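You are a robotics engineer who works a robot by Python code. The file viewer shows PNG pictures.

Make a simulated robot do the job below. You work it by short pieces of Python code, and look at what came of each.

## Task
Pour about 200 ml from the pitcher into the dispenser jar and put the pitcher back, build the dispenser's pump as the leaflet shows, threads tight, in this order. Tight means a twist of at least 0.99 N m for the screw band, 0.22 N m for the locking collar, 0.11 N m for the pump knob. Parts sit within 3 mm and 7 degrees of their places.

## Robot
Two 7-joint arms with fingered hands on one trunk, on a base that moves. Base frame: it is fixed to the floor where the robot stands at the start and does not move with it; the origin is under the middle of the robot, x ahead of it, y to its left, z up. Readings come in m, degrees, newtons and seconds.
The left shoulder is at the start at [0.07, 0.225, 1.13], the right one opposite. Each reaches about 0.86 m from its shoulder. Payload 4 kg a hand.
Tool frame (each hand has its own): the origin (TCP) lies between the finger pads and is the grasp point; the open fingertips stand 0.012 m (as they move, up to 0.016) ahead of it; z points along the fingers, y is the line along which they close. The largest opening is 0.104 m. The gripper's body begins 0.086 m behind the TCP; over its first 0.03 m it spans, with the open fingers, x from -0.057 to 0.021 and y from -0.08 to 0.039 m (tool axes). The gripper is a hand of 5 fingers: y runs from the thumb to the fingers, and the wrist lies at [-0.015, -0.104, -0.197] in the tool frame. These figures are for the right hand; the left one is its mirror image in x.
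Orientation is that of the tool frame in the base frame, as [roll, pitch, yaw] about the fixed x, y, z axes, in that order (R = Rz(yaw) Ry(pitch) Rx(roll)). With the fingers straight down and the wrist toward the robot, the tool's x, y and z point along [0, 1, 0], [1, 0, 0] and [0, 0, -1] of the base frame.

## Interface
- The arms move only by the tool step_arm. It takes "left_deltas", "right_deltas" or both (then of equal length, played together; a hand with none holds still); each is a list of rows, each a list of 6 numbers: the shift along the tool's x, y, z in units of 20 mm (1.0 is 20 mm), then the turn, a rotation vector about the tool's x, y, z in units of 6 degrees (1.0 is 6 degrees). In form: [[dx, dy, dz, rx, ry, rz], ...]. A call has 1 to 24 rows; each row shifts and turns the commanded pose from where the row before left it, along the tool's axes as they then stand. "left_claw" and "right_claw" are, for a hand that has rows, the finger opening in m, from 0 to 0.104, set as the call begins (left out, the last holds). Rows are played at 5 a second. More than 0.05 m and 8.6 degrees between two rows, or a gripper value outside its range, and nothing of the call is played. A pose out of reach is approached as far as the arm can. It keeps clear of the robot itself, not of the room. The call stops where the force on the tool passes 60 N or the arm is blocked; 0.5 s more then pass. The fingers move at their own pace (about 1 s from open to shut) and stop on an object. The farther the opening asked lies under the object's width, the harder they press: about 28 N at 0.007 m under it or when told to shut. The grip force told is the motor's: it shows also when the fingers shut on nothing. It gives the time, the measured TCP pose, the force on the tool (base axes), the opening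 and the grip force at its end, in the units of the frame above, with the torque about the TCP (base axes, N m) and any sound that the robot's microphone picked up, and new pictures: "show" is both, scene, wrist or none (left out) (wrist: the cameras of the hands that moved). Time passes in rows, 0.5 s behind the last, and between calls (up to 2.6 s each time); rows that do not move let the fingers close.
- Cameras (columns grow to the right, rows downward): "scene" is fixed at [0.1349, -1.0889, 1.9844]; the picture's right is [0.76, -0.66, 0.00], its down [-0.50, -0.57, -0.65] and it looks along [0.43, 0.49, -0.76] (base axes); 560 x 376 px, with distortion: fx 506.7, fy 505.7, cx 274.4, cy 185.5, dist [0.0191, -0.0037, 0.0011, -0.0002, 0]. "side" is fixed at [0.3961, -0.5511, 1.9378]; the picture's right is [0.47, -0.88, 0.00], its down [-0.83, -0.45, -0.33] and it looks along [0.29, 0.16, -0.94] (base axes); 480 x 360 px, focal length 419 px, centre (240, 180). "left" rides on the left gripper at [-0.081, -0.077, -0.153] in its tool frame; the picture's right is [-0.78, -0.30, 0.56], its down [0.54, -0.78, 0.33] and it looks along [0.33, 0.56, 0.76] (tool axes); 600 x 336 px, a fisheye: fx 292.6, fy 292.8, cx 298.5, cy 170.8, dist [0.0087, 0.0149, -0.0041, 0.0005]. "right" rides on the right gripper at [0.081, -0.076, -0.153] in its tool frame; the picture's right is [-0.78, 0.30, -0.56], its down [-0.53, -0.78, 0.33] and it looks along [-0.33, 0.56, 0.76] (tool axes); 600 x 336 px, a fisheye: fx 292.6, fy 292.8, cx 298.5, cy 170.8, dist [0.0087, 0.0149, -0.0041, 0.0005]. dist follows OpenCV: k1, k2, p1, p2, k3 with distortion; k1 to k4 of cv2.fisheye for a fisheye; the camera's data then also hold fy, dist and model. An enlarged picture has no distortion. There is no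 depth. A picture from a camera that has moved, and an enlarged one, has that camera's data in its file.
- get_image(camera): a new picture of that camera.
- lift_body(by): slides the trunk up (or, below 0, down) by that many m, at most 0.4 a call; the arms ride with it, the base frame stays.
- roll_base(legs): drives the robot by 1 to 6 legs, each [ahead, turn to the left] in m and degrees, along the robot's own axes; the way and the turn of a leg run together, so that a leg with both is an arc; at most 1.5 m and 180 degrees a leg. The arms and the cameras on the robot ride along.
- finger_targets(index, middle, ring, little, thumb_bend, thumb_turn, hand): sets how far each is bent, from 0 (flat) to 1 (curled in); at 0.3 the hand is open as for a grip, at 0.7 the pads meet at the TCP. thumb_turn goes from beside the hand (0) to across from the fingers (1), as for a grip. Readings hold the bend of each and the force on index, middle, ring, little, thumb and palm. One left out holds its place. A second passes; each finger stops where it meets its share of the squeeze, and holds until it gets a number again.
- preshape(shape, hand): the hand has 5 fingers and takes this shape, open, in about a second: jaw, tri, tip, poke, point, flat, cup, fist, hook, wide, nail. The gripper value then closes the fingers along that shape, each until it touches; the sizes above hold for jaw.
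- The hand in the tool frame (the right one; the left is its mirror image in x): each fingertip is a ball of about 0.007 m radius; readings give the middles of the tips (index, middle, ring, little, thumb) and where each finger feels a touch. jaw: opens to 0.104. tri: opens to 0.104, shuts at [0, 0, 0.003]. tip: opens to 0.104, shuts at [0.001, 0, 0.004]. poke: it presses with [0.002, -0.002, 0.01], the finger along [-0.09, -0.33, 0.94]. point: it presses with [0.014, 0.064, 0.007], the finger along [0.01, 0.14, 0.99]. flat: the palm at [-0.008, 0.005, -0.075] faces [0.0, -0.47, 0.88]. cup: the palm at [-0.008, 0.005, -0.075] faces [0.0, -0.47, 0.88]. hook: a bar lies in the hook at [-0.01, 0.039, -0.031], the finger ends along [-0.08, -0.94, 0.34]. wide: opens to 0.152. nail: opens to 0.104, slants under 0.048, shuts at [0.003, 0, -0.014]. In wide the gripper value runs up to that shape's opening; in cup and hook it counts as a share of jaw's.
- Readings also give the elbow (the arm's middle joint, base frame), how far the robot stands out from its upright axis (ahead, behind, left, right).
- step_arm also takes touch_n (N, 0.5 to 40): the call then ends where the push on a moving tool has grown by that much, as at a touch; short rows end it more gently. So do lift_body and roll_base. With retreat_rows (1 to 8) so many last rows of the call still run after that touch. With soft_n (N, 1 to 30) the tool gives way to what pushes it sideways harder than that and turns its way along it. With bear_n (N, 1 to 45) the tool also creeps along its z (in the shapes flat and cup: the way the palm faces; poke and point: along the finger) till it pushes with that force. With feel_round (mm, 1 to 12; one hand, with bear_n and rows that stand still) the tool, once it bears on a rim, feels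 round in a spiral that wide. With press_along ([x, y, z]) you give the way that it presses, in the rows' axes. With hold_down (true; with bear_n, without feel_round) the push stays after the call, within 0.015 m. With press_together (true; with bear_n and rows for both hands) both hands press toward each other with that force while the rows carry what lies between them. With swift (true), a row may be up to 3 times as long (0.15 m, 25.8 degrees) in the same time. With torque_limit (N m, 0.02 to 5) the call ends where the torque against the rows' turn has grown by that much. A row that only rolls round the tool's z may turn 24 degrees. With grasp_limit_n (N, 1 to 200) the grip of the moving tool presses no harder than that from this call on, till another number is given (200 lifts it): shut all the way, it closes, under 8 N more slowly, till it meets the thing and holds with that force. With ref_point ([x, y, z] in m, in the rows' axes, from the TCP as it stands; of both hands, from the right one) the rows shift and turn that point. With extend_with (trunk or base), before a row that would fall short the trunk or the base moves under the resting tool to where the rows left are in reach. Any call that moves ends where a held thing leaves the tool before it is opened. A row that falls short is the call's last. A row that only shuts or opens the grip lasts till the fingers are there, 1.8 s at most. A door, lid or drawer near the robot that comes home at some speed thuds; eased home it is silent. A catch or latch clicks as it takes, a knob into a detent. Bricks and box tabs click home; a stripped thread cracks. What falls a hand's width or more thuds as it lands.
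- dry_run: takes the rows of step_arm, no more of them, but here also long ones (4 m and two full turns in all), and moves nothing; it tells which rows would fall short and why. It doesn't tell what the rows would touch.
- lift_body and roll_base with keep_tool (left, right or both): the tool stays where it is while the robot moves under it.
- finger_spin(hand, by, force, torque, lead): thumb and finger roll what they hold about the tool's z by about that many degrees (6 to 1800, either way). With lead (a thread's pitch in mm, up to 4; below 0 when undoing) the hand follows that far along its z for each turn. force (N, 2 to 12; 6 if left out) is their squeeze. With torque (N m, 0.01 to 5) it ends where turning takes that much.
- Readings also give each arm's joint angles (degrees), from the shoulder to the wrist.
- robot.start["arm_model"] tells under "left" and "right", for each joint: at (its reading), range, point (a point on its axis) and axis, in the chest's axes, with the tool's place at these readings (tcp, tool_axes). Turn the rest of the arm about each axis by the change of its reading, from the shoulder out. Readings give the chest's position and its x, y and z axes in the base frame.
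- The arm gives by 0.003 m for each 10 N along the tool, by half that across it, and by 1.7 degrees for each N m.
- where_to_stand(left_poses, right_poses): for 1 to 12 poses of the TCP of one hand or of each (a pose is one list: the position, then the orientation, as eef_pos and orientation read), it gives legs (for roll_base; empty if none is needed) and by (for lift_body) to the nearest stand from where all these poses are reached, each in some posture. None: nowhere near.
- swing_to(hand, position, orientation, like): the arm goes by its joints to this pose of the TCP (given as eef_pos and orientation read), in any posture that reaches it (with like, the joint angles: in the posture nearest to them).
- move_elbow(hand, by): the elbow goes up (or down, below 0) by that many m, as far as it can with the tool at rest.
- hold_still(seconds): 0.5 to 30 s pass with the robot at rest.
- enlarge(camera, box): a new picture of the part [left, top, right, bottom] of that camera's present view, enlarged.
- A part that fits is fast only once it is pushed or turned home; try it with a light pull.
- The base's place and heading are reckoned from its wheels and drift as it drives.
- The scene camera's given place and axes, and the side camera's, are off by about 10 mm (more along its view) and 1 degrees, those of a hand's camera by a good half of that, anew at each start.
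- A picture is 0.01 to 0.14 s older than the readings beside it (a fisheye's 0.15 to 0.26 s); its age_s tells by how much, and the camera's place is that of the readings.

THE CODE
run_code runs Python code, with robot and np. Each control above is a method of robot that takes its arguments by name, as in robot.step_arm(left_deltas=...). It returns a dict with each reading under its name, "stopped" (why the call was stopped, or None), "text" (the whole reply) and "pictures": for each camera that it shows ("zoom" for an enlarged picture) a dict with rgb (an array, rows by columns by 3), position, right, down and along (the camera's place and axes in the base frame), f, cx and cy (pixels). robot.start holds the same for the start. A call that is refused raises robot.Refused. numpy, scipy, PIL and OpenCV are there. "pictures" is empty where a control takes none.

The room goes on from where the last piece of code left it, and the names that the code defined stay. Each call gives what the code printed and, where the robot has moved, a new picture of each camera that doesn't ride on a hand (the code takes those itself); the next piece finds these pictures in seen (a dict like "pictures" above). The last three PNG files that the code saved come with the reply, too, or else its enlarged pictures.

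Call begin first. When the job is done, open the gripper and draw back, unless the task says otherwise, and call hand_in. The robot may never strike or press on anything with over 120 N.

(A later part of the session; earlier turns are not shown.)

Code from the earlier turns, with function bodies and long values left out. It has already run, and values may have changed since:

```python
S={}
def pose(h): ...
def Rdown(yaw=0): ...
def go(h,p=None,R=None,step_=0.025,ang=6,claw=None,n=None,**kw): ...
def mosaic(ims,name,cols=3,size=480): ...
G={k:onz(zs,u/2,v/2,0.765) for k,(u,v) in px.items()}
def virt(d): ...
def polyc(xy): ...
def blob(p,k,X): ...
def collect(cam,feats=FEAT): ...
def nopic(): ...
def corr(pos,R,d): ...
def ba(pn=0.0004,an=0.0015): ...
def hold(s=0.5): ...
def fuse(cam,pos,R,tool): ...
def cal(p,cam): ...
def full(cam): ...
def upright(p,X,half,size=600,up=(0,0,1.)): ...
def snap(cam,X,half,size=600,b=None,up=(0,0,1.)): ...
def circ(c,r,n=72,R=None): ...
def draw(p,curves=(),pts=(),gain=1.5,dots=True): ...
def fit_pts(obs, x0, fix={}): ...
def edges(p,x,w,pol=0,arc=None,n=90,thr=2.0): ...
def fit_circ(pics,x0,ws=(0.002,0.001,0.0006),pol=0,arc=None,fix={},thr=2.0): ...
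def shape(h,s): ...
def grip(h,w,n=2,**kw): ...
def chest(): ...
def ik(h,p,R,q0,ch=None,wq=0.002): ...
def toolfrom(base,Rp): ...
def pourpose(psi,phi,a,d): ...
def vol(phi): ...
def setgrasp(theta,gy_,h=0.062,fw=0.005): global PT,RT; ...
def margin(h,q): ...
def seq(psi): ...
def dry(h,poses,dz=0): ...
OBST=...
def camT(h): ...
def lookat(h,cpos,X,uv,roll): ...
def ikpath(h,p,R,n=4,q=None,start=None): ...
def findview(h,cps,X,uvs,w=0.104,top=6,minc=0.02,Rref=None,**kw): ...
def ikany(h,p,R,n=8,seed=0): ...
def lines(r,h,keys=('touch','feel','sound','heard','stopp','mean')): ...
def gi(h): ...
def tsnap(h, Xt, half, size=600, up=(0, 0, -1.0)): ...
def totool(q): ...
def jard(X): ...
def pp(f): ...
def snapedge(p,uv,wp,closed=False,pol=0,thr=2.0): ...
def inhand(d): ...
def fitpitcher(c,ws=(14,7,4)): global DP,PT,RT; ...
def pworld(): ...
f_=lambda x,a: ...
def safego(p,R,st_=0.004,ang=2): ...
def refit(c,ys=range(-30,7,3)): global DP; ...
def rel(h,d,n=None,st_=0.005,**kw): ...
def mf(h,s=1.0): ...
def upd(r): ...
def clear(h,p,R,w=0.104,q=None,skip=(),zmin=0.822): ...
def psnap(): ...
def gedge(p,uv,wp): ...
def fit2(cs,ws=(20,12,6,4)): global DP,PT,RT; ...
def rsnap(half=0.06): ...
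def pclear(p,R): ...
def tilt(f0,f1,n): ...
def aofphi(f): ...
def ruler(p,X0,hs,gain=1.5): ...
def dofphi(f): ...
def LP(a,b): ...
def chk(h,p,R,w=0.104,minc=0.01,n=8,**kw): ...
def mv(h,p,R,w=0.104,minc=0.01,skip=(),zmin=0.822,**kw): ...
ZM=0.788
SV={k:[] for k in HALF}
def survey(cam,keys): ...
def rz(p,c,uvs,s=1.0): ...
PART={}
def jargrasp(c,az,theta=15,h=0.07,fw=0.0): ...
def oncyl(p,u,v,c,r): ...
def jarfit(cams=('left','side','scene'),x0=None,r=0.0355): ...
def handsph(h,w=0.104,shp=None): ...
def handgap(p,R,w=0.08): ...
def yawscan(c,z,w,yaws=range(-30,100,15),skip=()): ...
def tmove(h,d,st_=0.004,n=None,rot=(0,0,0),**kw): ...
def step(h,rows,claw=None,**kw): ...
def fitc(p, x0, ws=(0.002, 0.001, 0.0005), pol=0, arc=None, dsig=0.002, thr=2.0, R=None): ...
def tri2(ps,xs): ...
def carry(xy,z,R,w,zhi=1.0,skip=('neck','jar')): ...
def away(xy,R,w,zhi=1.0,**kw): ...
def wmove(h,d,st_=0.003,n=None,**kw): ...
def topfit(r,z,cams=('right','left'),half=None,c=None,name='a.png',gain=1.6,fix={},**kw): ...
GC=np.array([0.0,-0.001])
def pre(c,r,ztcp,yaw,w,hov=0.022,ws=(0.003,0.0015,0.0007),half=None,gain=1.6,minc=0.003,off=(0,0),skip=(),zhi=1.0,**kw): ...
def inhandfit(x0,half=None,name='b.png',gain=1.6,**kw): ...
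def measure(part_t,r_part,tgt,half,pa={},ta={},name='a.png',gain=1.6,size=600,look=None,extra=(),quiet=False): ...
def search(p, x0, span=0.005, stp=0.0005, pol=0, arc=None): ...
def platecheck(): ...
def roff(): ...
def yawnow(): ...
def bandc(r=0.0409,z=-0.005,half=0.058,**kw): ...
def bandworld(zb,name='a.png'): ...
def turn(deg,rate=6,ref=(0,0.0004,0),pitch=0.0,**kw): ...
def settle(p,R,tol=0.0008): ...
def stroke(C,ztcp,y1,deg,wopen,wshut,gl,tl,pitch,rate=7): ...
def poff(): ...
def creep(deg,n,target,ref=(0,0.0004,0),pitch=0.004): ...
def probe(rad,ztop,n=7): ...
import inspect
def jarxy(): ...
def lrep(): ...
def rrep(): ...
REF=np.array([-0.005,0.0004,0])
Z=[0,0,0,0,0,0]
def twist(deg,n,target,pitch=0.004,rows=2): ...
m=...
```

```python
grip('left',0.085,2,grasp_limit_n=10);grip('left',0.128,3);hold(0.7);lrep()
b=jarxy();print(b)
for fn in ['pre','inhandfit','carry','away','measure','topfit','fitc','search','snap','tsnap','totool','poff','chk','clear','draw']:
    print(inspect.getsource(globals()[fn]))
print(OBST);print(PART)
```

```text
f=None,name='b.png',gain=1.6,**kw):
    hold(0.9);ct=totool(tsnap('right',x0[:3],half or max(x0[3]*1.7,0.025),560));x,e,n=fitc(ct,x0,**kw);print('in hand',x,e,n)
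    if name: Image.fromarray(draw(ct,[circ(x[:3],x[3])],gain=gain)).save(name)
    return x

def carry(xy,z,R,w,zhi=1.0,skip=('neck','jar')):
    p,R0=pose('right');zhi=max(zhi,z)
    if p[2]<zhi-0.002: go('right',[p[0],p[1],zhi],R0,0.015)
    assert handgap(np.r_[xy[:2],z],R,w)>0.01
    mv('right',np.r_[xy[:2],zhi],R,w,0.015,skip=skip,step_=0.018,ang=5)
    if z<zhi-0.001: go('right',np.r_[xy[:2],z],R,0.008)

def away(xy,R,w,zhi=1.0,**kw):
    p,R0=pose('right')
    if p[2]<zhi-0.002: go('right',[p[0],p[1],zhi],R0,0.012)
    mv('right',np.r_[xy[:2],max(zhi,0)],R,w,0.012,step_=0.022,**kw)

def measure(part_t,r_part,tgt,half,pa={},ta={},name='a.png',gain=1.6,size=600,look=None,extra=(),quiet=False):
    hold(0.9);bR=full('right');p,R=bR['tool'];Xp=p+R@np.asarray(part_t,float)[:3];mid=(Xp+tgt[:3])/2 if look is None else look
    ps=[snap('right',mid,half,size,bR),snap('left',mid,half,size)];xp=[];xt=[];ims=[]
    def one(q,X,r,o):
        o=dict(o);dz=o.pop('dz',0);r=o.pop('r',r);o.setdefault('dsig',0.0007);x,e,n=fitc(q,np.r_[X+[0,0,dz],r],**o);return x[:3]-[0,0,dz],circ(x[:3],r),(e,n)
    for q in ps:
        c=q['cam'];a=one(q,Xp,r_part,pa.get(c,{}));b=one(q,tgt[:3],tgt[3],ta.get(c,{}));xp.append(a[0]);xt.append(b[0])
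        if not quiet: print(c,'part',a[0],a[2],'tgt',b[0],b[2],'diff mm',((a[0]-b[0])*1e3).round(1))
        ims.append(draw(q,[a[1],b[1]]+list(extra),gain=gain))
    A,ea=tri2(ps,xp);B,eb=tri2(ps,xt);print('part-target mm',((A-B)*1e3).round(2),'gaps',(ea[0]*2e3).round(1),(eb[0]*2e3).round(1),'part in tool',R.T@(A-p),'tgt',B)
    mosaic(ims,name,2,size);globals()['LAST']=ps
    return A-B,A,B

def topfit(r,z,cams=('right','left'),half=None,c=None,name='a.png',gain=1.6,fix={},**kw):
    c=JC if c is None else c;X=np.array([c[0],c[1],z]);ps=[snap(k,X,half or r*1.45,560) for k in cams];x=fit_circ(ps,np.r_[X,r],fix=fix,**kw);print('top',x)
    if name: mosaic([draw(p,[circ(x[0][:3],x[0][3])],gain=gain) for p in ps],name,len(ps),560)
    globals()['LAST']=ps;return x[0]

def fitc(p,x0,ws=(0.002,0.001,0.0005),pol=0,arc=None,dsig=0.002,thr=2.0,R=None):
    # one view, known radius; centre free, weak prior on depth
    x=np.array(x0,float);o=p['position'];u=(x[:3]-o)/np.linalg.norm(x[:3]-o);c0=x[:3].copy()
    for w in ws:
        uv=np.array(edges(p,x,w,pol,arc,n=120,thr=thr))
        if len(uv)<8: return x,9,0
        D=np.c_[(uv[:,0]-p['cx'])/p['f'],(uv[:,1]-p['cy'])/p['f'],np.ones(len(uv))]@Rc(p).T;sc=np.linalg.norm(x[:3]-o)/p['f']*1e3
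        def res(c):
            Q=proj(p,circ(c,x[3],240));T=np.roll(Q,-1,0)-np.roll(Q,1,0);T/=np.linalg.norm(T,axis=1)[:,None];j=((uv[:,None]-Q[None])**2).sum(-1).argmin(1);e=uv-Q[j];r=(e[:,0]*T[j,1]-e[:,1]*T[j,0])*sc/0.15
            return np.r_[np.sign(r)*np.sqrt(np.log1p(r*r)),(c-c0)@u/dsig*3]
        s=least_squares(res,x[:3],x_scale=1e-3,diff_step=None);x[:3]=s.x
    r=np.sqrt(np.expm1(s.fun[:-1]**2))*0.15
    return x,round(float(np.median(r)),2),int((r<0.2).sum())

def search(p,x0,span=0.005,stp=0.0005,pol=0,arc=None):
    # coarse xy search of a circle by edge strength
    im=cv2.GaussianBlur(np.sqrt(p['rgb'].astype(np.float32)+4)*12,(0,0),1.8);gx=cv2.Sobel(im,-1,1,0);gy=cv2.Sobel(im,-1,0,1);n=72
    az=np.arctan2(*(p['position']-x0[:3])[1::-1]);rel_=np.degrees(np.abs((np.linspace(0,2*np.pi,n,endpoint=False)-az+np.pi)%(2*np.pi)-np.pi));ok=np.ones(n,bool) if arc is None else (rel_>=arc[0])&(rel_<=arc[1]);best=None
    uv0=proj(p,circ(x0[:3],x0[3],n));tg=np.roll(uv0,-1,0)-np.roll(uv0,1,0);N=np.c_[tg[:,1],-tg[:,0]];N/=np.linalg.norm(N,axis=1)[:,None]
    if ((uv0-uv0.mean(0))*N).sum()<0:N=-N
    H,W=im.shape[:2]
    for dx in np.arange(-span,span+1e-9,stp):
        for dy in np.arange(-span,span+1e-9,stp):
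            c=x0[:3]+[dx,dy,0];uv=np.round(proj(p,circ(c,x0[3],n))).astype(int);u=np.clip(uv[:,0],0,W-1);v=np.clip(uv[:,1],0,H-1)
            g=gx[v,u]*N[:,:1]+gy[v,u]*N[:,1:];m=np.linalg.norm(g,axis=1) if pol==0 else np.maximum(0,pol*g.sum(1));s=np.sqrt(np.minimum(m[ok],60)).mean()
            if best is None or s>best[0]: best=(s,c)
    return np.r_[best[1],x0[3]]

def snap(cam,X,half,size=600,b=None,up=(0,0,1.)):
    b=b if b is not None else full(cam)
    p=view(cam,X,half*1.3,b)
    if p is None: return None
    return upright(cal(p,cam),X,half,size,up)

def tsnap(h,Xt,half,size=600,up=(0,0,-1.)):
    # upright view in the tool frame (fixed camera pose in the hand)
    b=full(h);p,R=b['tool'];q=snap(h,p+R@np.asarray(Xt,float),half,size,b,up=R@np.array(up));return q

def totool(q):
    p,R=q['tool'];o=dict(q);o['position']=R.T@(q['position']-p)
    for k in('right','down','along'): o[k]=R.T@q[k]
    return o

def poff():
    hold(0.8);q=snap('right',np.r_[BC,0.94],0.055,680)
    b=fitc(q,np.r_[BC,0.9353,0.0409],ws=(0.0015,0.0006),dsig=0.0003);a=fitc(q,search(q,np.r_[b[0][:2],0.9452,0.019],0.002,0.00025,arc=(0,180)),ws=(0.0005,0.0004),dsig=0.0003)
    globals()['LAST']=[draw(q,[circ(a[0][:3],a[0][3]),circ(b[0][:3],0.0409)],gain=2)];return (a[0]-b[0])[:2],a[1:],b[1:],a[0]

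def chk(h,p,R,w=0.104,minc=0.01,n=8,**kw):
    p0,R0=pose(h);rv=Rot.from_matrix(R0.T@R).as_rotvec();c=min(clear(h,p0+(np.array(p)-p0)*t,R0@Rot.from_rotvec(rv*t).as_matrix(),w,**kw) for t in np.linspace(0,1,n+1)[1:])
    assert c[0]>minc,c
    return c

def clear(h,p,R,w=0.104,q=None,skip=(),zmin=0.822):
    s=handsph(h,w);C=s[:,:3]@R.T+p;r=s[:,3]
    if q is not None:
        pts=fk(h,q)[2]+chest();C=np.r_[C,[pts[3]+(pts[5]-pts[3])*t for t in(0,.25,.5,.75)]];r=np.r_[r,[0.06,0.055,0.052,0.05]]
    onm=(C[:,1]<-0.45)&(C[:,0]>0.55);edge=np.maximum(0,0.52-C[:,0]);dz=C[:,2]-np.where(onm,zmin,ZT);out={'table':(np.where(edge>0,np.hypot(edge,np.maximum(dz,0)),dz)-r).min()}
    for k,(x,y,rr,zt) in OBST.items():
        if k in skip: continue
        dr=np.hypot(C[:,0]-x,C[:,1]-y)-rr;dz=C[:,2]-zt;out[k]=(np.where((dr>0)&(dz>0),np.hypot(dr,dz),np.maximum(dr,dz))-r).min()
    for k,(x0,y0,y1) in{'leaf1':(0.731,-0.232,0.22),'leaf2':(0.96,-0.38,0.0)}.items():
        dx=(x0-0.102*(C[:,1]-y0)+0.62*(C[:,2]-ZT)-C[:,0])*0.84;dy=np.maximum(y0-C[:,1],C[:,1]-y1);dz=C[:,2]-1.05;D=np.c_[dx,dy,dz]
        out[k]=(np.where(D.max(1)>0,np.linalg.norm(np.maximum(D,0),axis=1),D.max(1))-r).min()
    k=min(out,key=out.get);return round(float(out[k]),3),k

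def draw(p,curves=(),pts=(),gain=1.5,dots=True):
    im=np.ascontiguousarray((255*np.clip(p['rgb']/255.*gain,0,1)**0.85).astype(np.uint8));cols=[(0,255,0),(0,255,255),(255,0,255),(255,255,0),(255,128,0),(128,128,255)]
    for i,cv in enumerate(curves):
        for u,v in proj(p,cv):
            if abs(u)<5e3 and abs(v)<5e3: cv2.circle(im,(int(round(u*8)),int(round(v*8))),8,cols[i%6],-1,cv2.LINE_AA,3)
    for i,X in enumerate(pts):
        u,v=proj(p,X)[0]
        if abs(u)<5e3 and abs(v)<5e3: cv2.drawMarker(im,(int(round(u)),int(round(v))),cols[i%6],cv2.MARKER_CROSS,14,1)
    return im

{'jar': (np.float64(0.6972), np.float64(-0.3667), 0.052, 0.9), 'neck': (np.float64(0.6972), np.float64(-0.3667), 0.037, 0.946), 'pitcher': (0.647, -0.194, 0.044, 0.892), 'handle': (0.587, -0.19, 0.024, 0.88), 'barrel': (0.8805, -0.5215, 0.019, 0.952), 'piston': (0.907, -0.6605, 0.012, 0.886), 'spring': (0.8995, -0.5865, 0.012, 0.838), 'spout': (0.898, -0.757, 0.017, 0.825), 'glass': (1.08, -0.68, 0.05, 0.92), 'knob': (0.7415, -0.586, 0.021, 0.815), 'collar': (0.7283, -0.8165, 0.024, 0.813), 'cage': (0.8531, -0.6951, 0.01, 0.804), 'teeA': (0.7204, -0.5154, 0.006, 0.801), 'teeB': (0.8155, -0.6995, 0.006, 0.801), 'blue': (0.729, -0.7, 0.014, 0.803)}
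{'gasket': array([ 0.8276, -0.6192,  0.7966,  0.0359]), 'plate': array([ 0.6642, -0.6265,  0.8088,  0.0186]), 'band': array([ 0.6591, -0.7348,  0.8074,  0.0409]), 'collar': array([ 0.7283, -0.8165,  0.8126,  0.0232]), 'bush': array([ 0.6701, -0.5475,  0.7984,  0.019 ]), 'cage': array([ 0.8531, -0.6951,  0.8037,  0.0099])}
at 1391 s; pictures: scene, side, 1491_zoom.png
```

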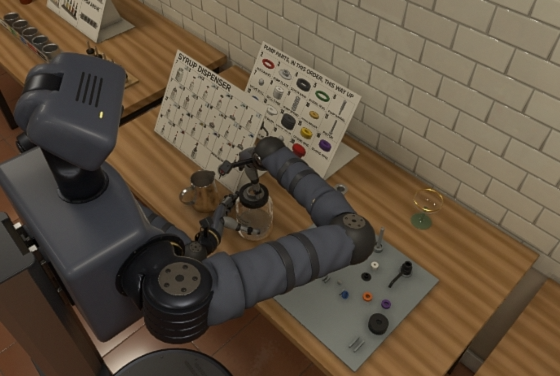

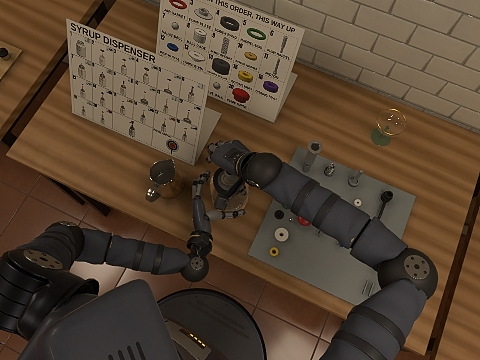

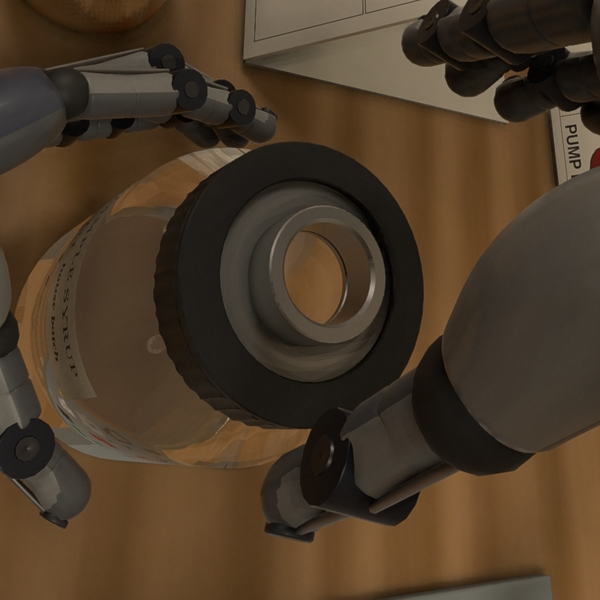

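```python
print(b)
JC=np.r_[b[0][:2],0.9256];BC=b[0].copy();OBST['jar']=(JC[0],JC[1],0.052,0.9);OBST['neck']=(JC[0],JC[1],0.042,0.946)
print([k for k in G.keys()],[k for k in SV.keys()])
import os;print(sorted(os.listdir('.'))[-30:])
```

```text
(array([ 0.7009, -0.3689,  0.9334,  0.0409]), 0.04, 83)
['washer', 'green', 'yellow', 'orange', 'purple', 'gasket', 'cage', 'bush', 'knob', 'plate', 'band', 'collar', 'ballA', 'ballB', 'blue', 'spout', 'barrel', 'spring', 'piston', 'teeA', 'teeB', 'barrelmid', 'pistonmid'] ['plate', 'band', 'collar', 'bush', 'knob', 'cage', 'ballA', 'ballB', 'blue', 'spout', 'barrel', 'spring', 'piston', 'gasket', 'green', 'washer', 'yellow', 'barrelmid', 'pistonmid']
['.link', '.mark', '.new', '.shown', 'a.png', 'b.png', 'c.png', 'left.png', 'n.png', 'now.json', 'pics', 'printed.txt', 'right.png', 'side.png']
at 1391 s; pictures: none, as the robot has not moved
```

```python
YW=75;R=Rdown(YW);go('right',np.r_[JC[:2],0.985],R,0.01);shape('right','nail');ims=[]
for w in (0.056,0.047,0.038,0.02,0.011):
    grip('right',w,3);hold(0.8);p,R=pose('right');print(w,S['right_gripper_width'],np.array(S['right_fingertips'])[[0,1,4]].tolist())
    c=snap('left',p+[0,0,0.015],0.045,480)
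    ims.append(draw(c,[np.array([p+R@[0,y,z] for y in np.arange(-0.04,0.041,0.01) for z in np.arange(-0.04,0.021,0.01)])],[p],gain=2))
shape('right','tip')
for w in (0.038,0.02,0.011):
    grip('right',w,3);hold(0.8);p,R=pose('right');print(w,S['right_gripper_width'],np.array(S['right_fingertips'])[[0,1,4]].tolist())
    c=snap('left',p+[0,0,0.015],0.045,480)
    ims.append(draw(c,[np.array([p+R@[0,y,z] for y in np.arange(-0.04,0.041,0.01) for z in np.arange(-0.04,0.021,0.01)])],[p],gain=2))
mosaic(ims,'a.png',4,480)
```

```text
0.056 0.0554 [[0.0005, 0.0352, -0.0083], [-0.0098, -0.0033, -0.0462], [0.0005, -0.0359, -0.0091]]
0.047 0.0472 [[0.0011, 0.0307, -0.0145], [-0.0098, -0.0033, -0.0462], [0.0018, -0.031, -0.0149]]
0.038 0.0376 [[0.0024, 0.0255, -0.0141], [-0.0098, -0.0033, -0.0462], [0.0019, -0.0267, -0.0154]]
0.02 0.02 [[0.0028, 0.0168, -0.0135], [-0.0098, -0.0033, -0.0462], [0.0017, -0.0184, -0.0152]]
0.011 0.0106 [[0.0028, 0.0138, -0.0141], [-0.0087, -0.0044, -0.0467], [0.0029, -0.0136, -0.0152]]
0.038 0.0372 [[0.0002, 0.0264, 0.0036], [-0.0086, -0.0039, -0.0474], [0.0002, -0.0274, 0.003]]
0.02 0.022 [[0.0021, 0.0168, 0.0039], [-0.0086, -0.0039, -0.0474], [-0.0001, -0.0179, 0.003]]
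0.011 0.0117 [[0.0014, 0.0115, 0.0035], [-0.0087, -0.0026, -0.0469], [-0.0009, -0.0138, 0.0028]]
at 1413 s; pictures: scene, side, a.png
```

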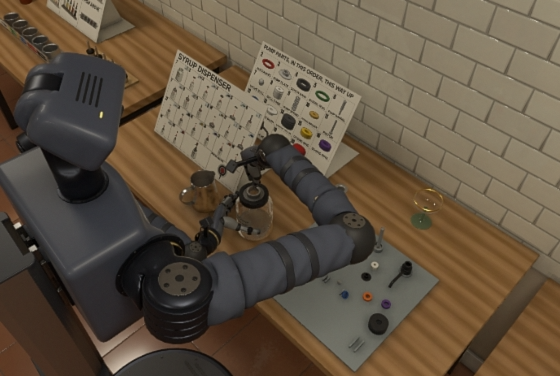

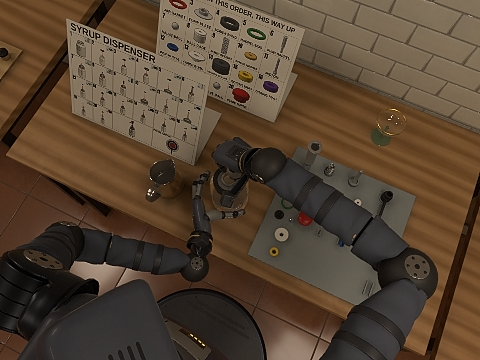

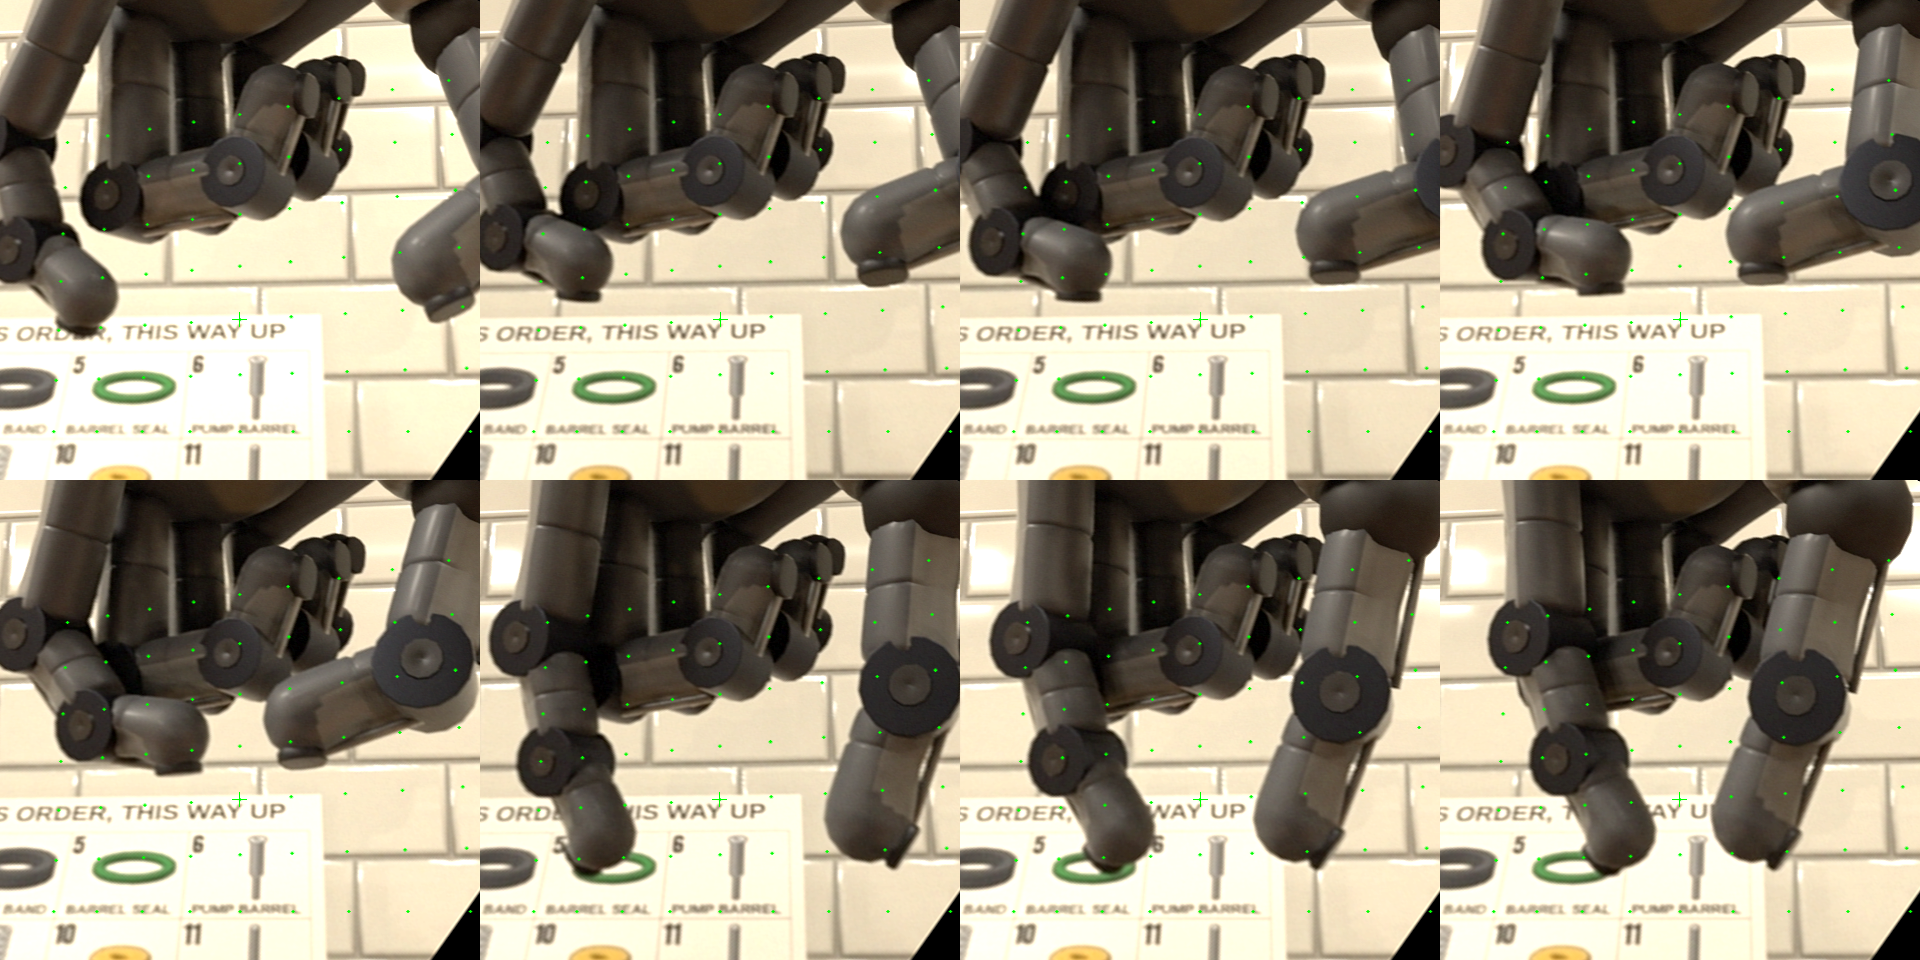

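```python
print(GC)
shape('right','nail');grip('right',0.047,2)
OBST['ballA']=(0.722,-0.553,0.006,0.80);OBST['ballB']=(0.745,-0.667,0.006,0.80);OBST['bush']=(0.6701,-0.5475,0.019,0.799)
g=np.array([0.7636,-0.5211,0.791])
for y in range(-60,151,15):
    R=Rdown(y);t=np.r_[g[:2],ZM-0.005];q,e=ikpath('right',t,R,3)
    print(y,clear('right',t,R,0.047,q,zmin=0.7),round(handgap(t,R,0.047),3),round(e,1),q.round(0))
```

```text
[ 0.    -0.001]
-60 (-0.008, 'neck') 0.041 0.0 [ 45.   1. -74.  62.  11. -98. 119.]
-45 (-0.007, 'knob') 0.044 0.0 [ 47.   7. -82.  70.  14. -92. 112.]
-30 (-0.015, 'neck') 0.051 0.0 [ 47.  12. -84.  77.  13. -84. 103.]
-15 (-0.016, 'neck') 0.062 0.0 [ 48.  17. -85.  81.  12. -75.  92.]
0 (-0.009, 'teeA') 0.056 0.0 [ 48.  21. -86.  84.  14. -64.  80.]
15 (0.001, 'teeA') 0.057 0.0 [ 49.  25. -87.  85.  19. -53.  66.]
30 (-0.01, 'ballA') 0.07 0.0 [ 52.  27. -89.  83.  28. -42.  49.]
45 (-0.01, 'ballA') 0.09 0.0 [ 57.  28. -95.  80.  46. -31.  26.]
60 (-0.013, 'knob') 0.097 0.0 [  62.   27. -101.   75.   75.  -25.   -9.]
75 (-0.016, 'knob') 0.09 0.0 [ 58.  25. -91.  68.  95. -35. -46.]
90 (-0.008, 'knob') 0.084 0.0 [ 56.  21. -85.  59. 103. -48. -69.]
105 (0.005, 'knob') 0.074 0.0 [ 57.  15. -83.  48. 107. -60. -88.]
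120 (0.016, 'knob') 0.067 0.0 [  59.    8.  -84.   35.  110.  -71. -105.]
135 (0.002, 'barrel') 0.065 1.4 [  61.   -7.  -82.    7.  106.  -84. -128.]
150 (-0.017, 'barrel') 0.068 14.5 [  62.   -9.  -82.    7.  100.  -89. -139.]
at 1416 s; pictures: scene, side
```

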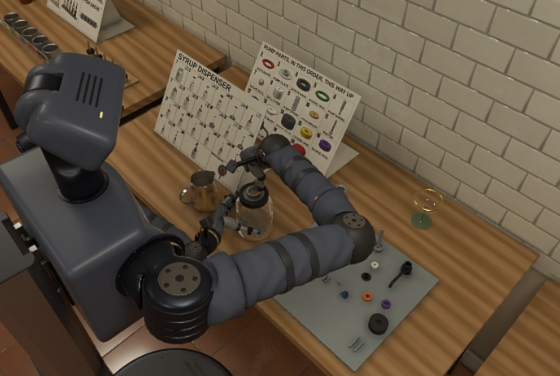

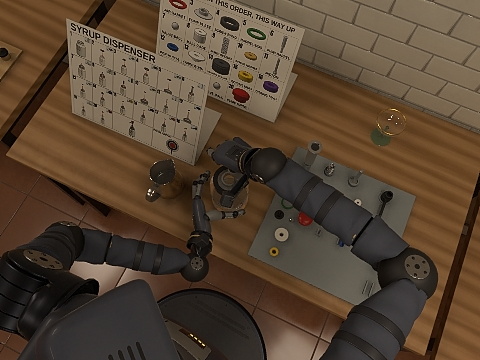

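```python
d=pre(g,0.019,ZM-0.002,116,0.047,hov=0.025,off=(0.0015,0.001),gain=2.2);print(d,S['right_joint angles'],S['chest position'])
```

```text
every row is in reach (0.016, 'knob')
seen [ 0.7634 -0.5222  0.7906] 0.03 98 in tool [ 0.0031 -0.0014  0.0205]
[ 0.0016 -0.0014  0.0251] [61.1, 12.3, -84.2, 44.8, 109.6, -69.1, -96.0] [0.221, -0.477, 1.2774]
at 1424 s; pictures: scene, side, a.png
```

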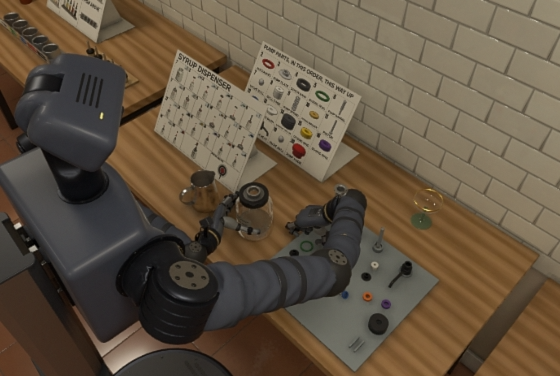

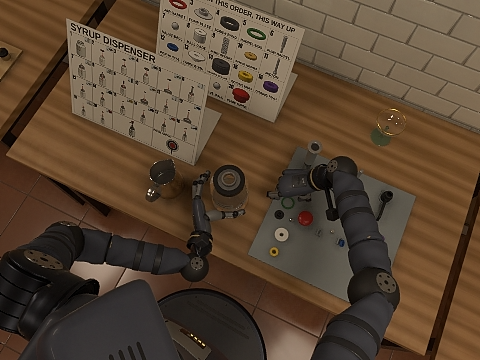

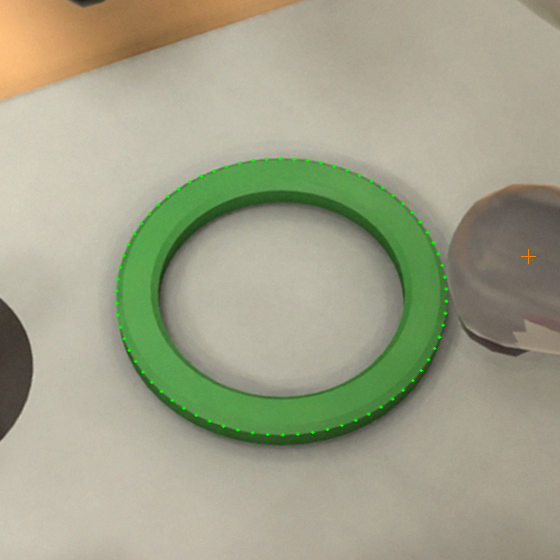

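```python
tmove('right',d,0.005,touch_n=3);hold(0.8)
x=inhandfit([0.0015,0,-0.0045,0.019],name='a.png',gain=2.2,dsig=0.0005);print(S['right_eef_pos'],S['right_fingertips'],S['right_mean force'])
```

```text
in hand [ 0.0018 -0.0005 -0.0043  0.019 ] 0.02 103
[0.7653, -0.5219, 0.786] [[0.0005, 0.0297, -0.0139], [-0.0091, -0.0049, -0.0467], [-0.0249, -0.0073, -0.0551], [-0.036, -0.008, -0.0617], [0.0006, -0.0311, -0.0137]] [0.1, -0.01, 0.09]
at 1427 s; pictures: scene, side, a.png
```

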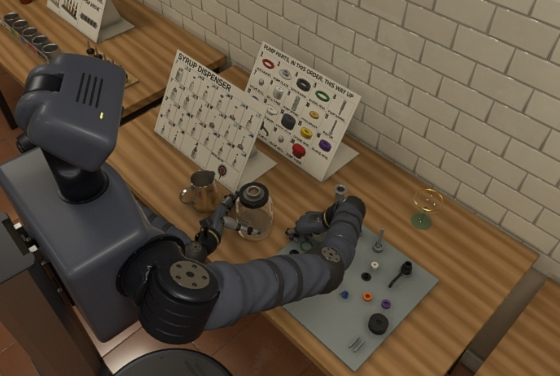

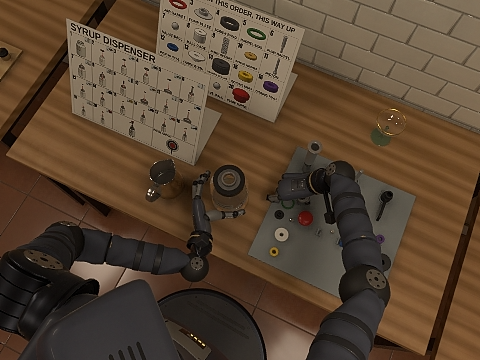

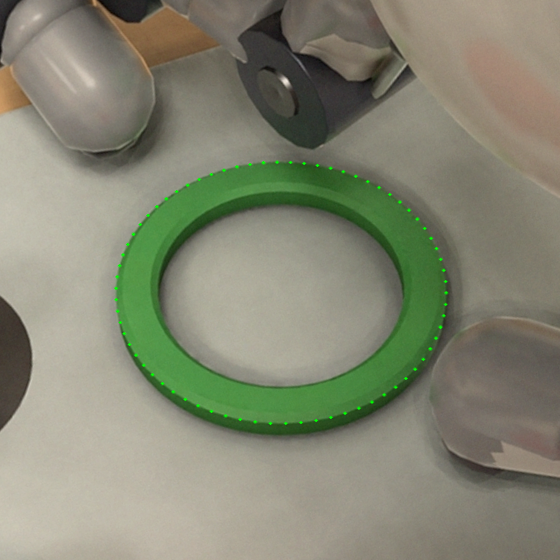

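```python
step('right',[Z]*6,bear_n=3);print(S['right_eef_pos'],S['right_wrist_force'],S['right_finger forces'],S.get('right_touch'))
step('right',[Z]*6,0.0,bear_n=3,grasp_limit_n=5);print(S['right_eef_pos'],S['right_wrist_force'],S['right_gripper_width'],S['right_grasp_force'],S['right_finger forces'],S.get('right_touch'),S['right_fingertips'])
x=inhandfit([0.0015,0,-0.008,0.019],name='a.png',gain=2.2,dsig=0.001)
tmove('right',[0,0,-0.016],0.008);print(S['right_eef_pos'],S['right_wrist_force'],S['right_gripper_width'],S['right_grasp_force'],S['right_finger forces'],S.get('right_touch'))
x=inhandfit([0.0015,0,-0.008,0.019],name='b.png',gain=2.2,dsig=0.001)
```

```text
[0.7651, -0.5222, 0.7827] [-0.3, -0.1, 4.3] [0.0, 0.0, 0.1, 0.0, 3.9, 0.0] [None, None, None, None, [-0.0016, -0.0259, -0.0055]]
[0.7654, -0.5219, 0.782] [-0.4, -0.9, 3.3] 0.0325 5.5 [5.3, 0.1, 0.1, 0.0, 7.3, 0.0] [[0.0025, 0.018, -0.0106], None, None, None, [-0.0016, -0.0191, -0.0075]] [[0.0018, 0.0226, -0.0137], [-0.0097, -0.0028, -0.0549], [-0.0251, -0.0064, -0.0633], [-0.0368, -0.0068, -0.0685], [0.0021, -0.0247, -0.015]]
in hand [ 0.0018 -0.0009 -0.009   0.019 ] 0.05 86
[0.7657, -0.5207, 0.7959] [-0.1, 0.2, 0.9] 0.0311 4.9 [4.3, 0.0, 0.0, 0.1, 4.6, 0.1] [[0.0025, 0.017, -0.0086], None, None, None, [-0.0013, -0.0187, -0.0073]]
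in hand [ 0.002  -0.0009 -0.0084  0.019 ] 0.12 76
at 1433 s; pictures: scene, side, a.png, b.png
```

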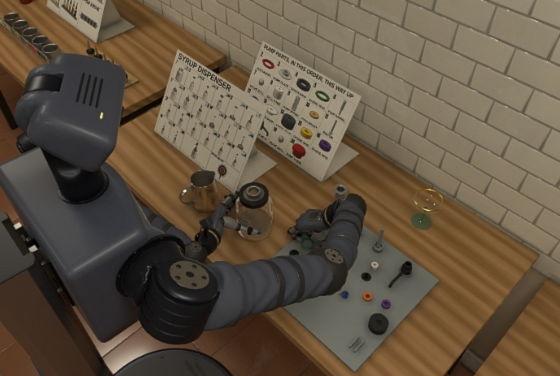

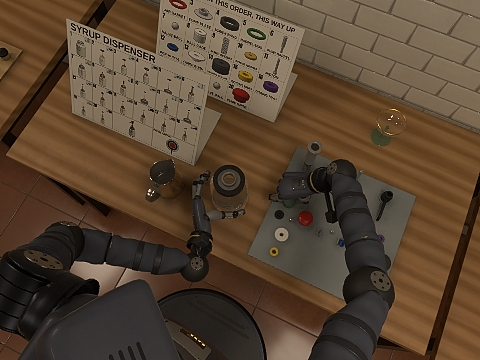

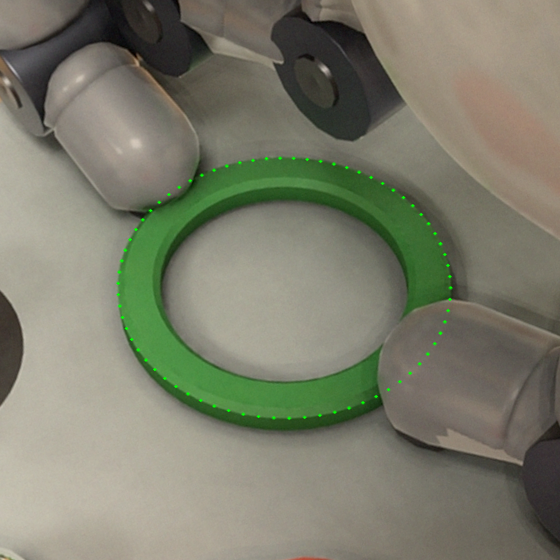

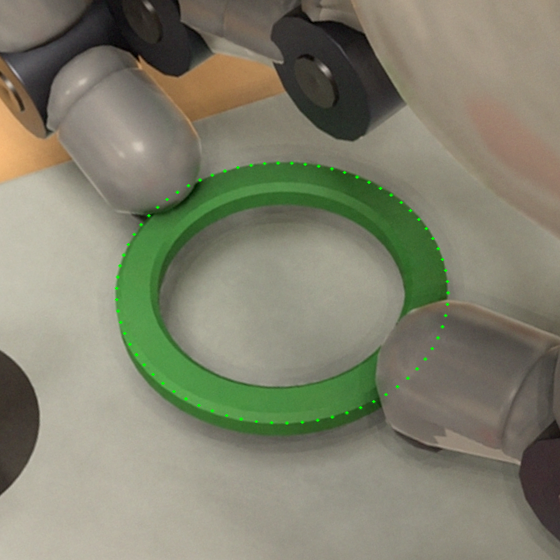

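```python
del OBST['ballA'];OBST['ballA']=(0.722,-0.553,0.006,0.80)
pt=x.copy();YW=78;R=Rdown(YW);BOSS=np.array([0.7003,-0.3694,0.9455,0.019])
carry(BOSS[:2]-(R@np.r_[pt[:2],0])[:2],0.953,R,0.032)
d,A,B=measure(pt,0.019,BOSS,0.032,ta={'right':dict(ws=(0.001,0.0005)),'left':dict(ws=(0.0015,0.0006))},gain=2);rrep()
```

```text
right part [ 0.7001 -0.3695  0.9598] (0.18, 35) tgt [ 0.6992 -0.3687  0.9447] (0.14, 49) diff mm [ 0.9 -0.9 15.1]
left part [ 0.701  -0.37    0.9611] (0.18, 44) tgt [ 0.7    -0.3693  0.9445] (0.05, 79) diff mm [ 1.  -0.7 16.6]
part-target mm [-0.   -1.12 16.46] gaps 0.1 0.7 part in tool [ 0.0035 -0.0019 -0.0092] tgt [ 0.6992 -0.3691  0.9447]
yaw 77.9 z 0.9524 w 0.0317 gf 4.8 ff [4.4, 0.0, 0.0, 0.0, 4.6, 0.0] F [-0.5, -0.2, 0.2] M [-0.01, 0.0, 0.01] | LM [0.0, 0.02, 0.02] Lff [0.1, 0.1, 0.0, 0.0, 0.1, 0.0]
at 1441 s; pictures: scene, side, a.png
```

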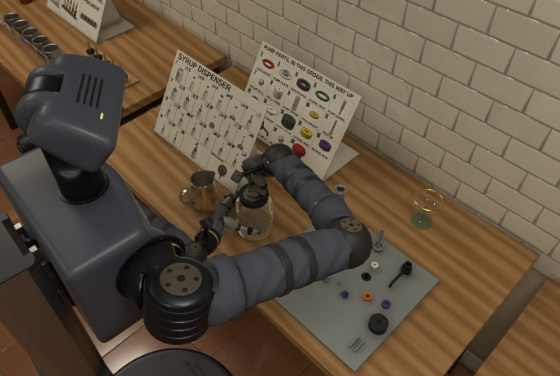

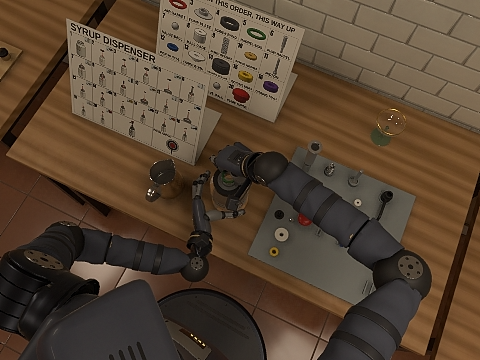

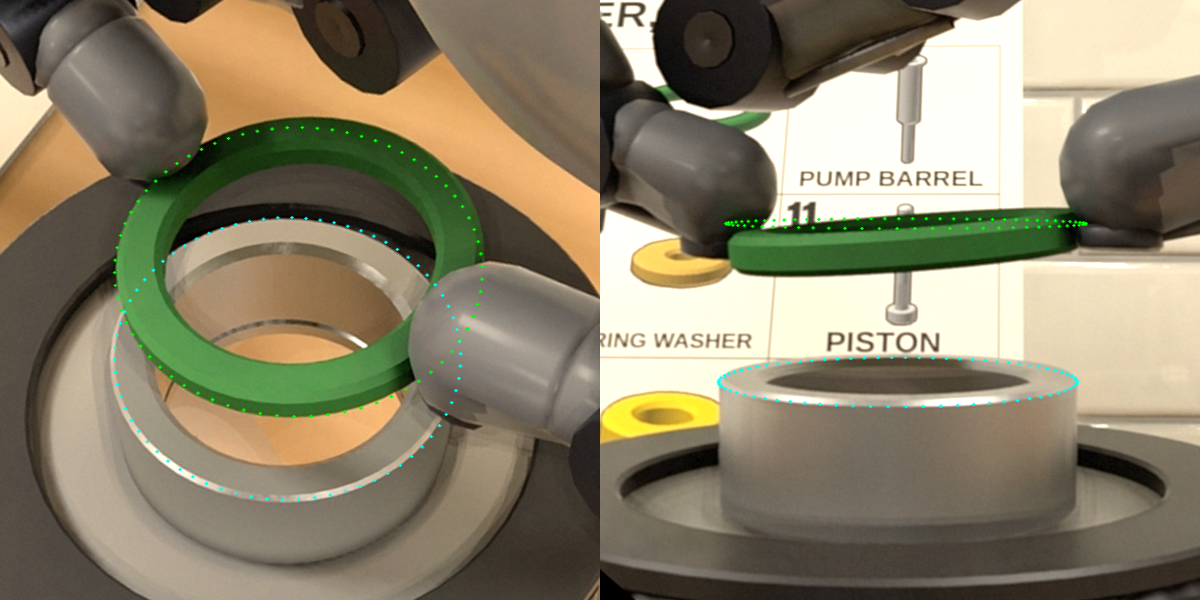

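```python
wmove('right',[0,0.0009,-0.0095],0.003,touch_n=2)
BOSS=np.array([0.6995,-0.3691,0.9447,0.019])
d,A,B=measure([0.002,-0.0009,-0.0084],0.0183,BOSS,0.028,pa={'right':dict(ws=(0.001,0.0005))},ta={'right':dict(ws=(0.001,0.0005),arc=(0,80)),'left':dict(ws=(0.0015,0.0006))},gain=2,size=760);rrep()
```

```text
right part [ 0.701  -0.3678  0.9499] (0.12, 55) tgt [ 0.7002 -0.3695  0.9449] (0.16, 23) diff mm [0.8 1.7 5. ]
left part [ 0.7019 -0.3695  0.9508] (0.16, 48) tgt [ 0.6996 -0.3696  0.9446] (0.07, 43) diff mm [2.3 0.2 6.2]
part-target mm [-0.32  0.38  6.63] gaps 1.4 0.2 part in tool [ 0.0035 -0.0017 -0.0094] tgt [ 0.7004 -0.3694  0.9445]
yaw 77.9 z 0.9421 w 0.0317 gf 4.8 ff [4.5, 0.1, 0.0, 0.0, 4.6, 0.1] F [0.2, 0.2, 0.4] M [0.0, 0.01, 0.01] | LM [-0.01, -0.04, -0.01] Lff [0.0, 0.1, 0.0, 0.1, 0.0, 0.0]
at 1443 s; pictures: scene, side, a.png
```

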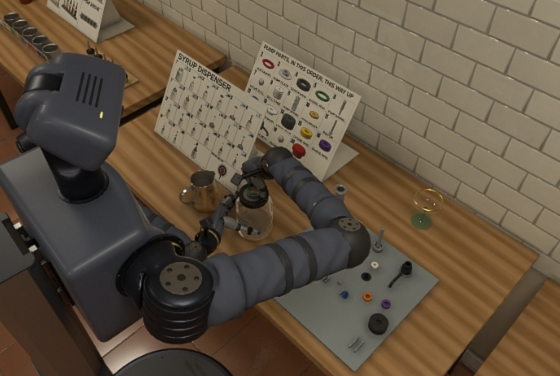

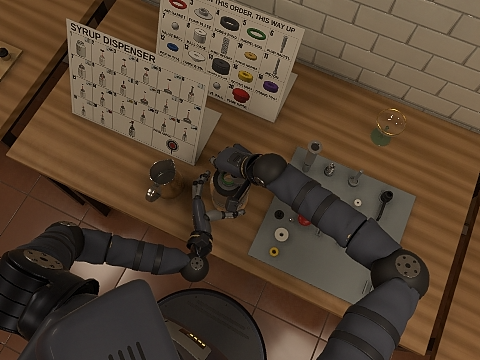

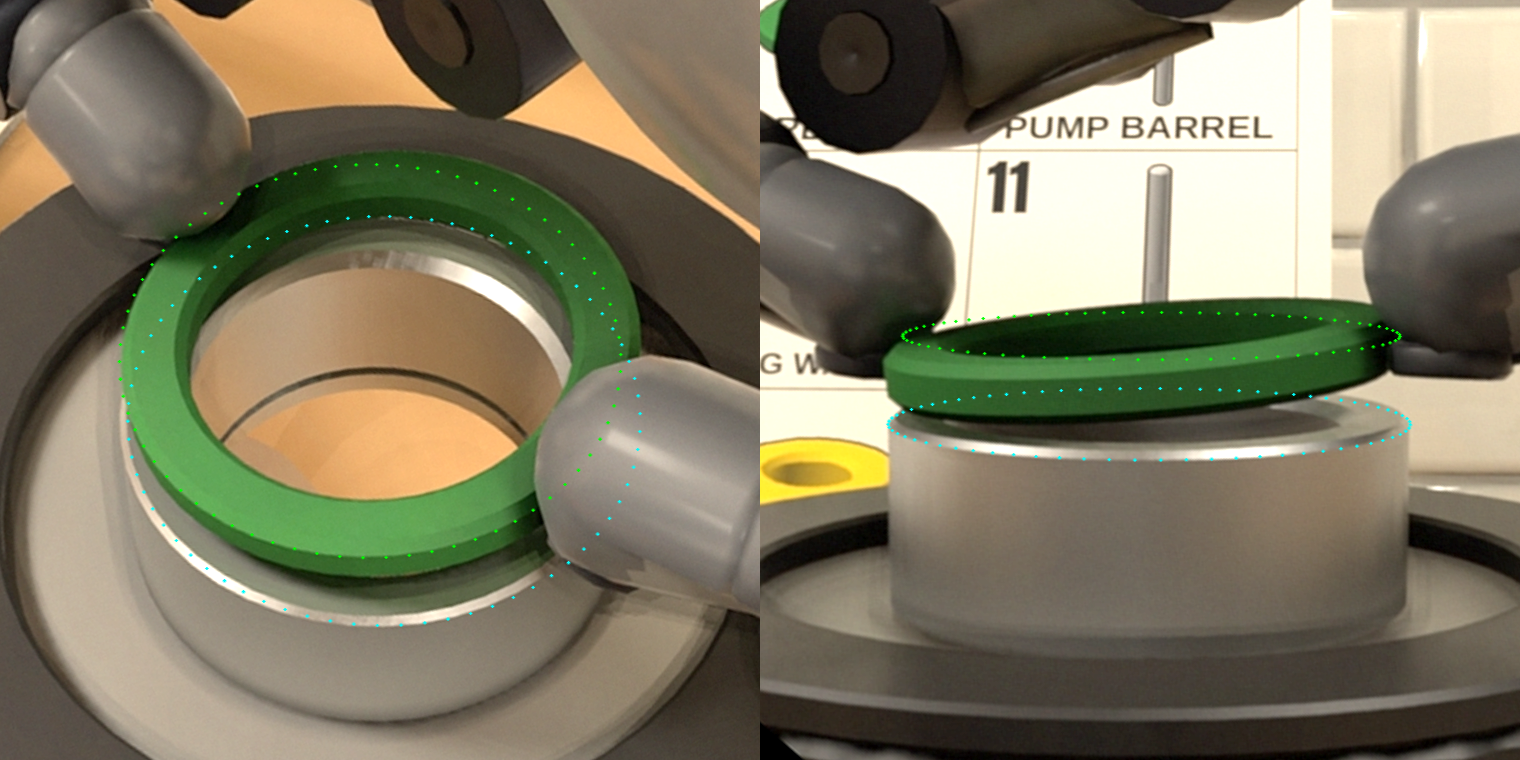

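```python
wmove('right',[0,-0.0002,-0.0028],0.0007,touch_n=1.5);f=mf('right',0.6);print(f);rrep()
def two(X,half,name='a.png',size=600,gain=2,curves=(),pts=()):
    ps=[snap('right',X,half,size),snap('left',X,half,size)];mosaic([draw(p,curves,pts,gain=gain) for p in ps],name,2,size);globals()['LAST']=ps;return ps
two(BOSS[:3]+[0,0,0.002],0.028,'a.png')
grip('right',0.044,3);hold(0.6);rrep()
two(BOSS[:3]+[0,0,0.002],0.028,'b.png');
```

```text
STOP: stopped in row 5 (right hand): the force on the tool changed by as much as was asked
[ 0.25 -0.12  0.85]
yaw 77.9 z 0.9416 w 0.0313 gf 5.4 ff [4.3, 0.0, 0.2, 0.1, 4.2, 0.1] F [0.2, 0.2, 1.2] M [0.01, 0.03, 0.01] | LM [0.04, 0.01, 0.02] Lff [0.1, 0.1, 0.1, 0.0, 0.0, 0.0]
yaw 77.9 z 0.9414 w 0.0436 gf 0.0 ff [0.0, 0.0, 0.0, 0.1, 0.0, 0.0] F [-0.2, 0.4, -0.4] M [0.0, -0.02, 0.0] | LM [-0.01, -0.04, -0.01] Lff [0.0, 0.0, 0.0, 0.0, 0.0, 0.0]
at 1448 s; pictures: scene, side, a.png, b.png
```

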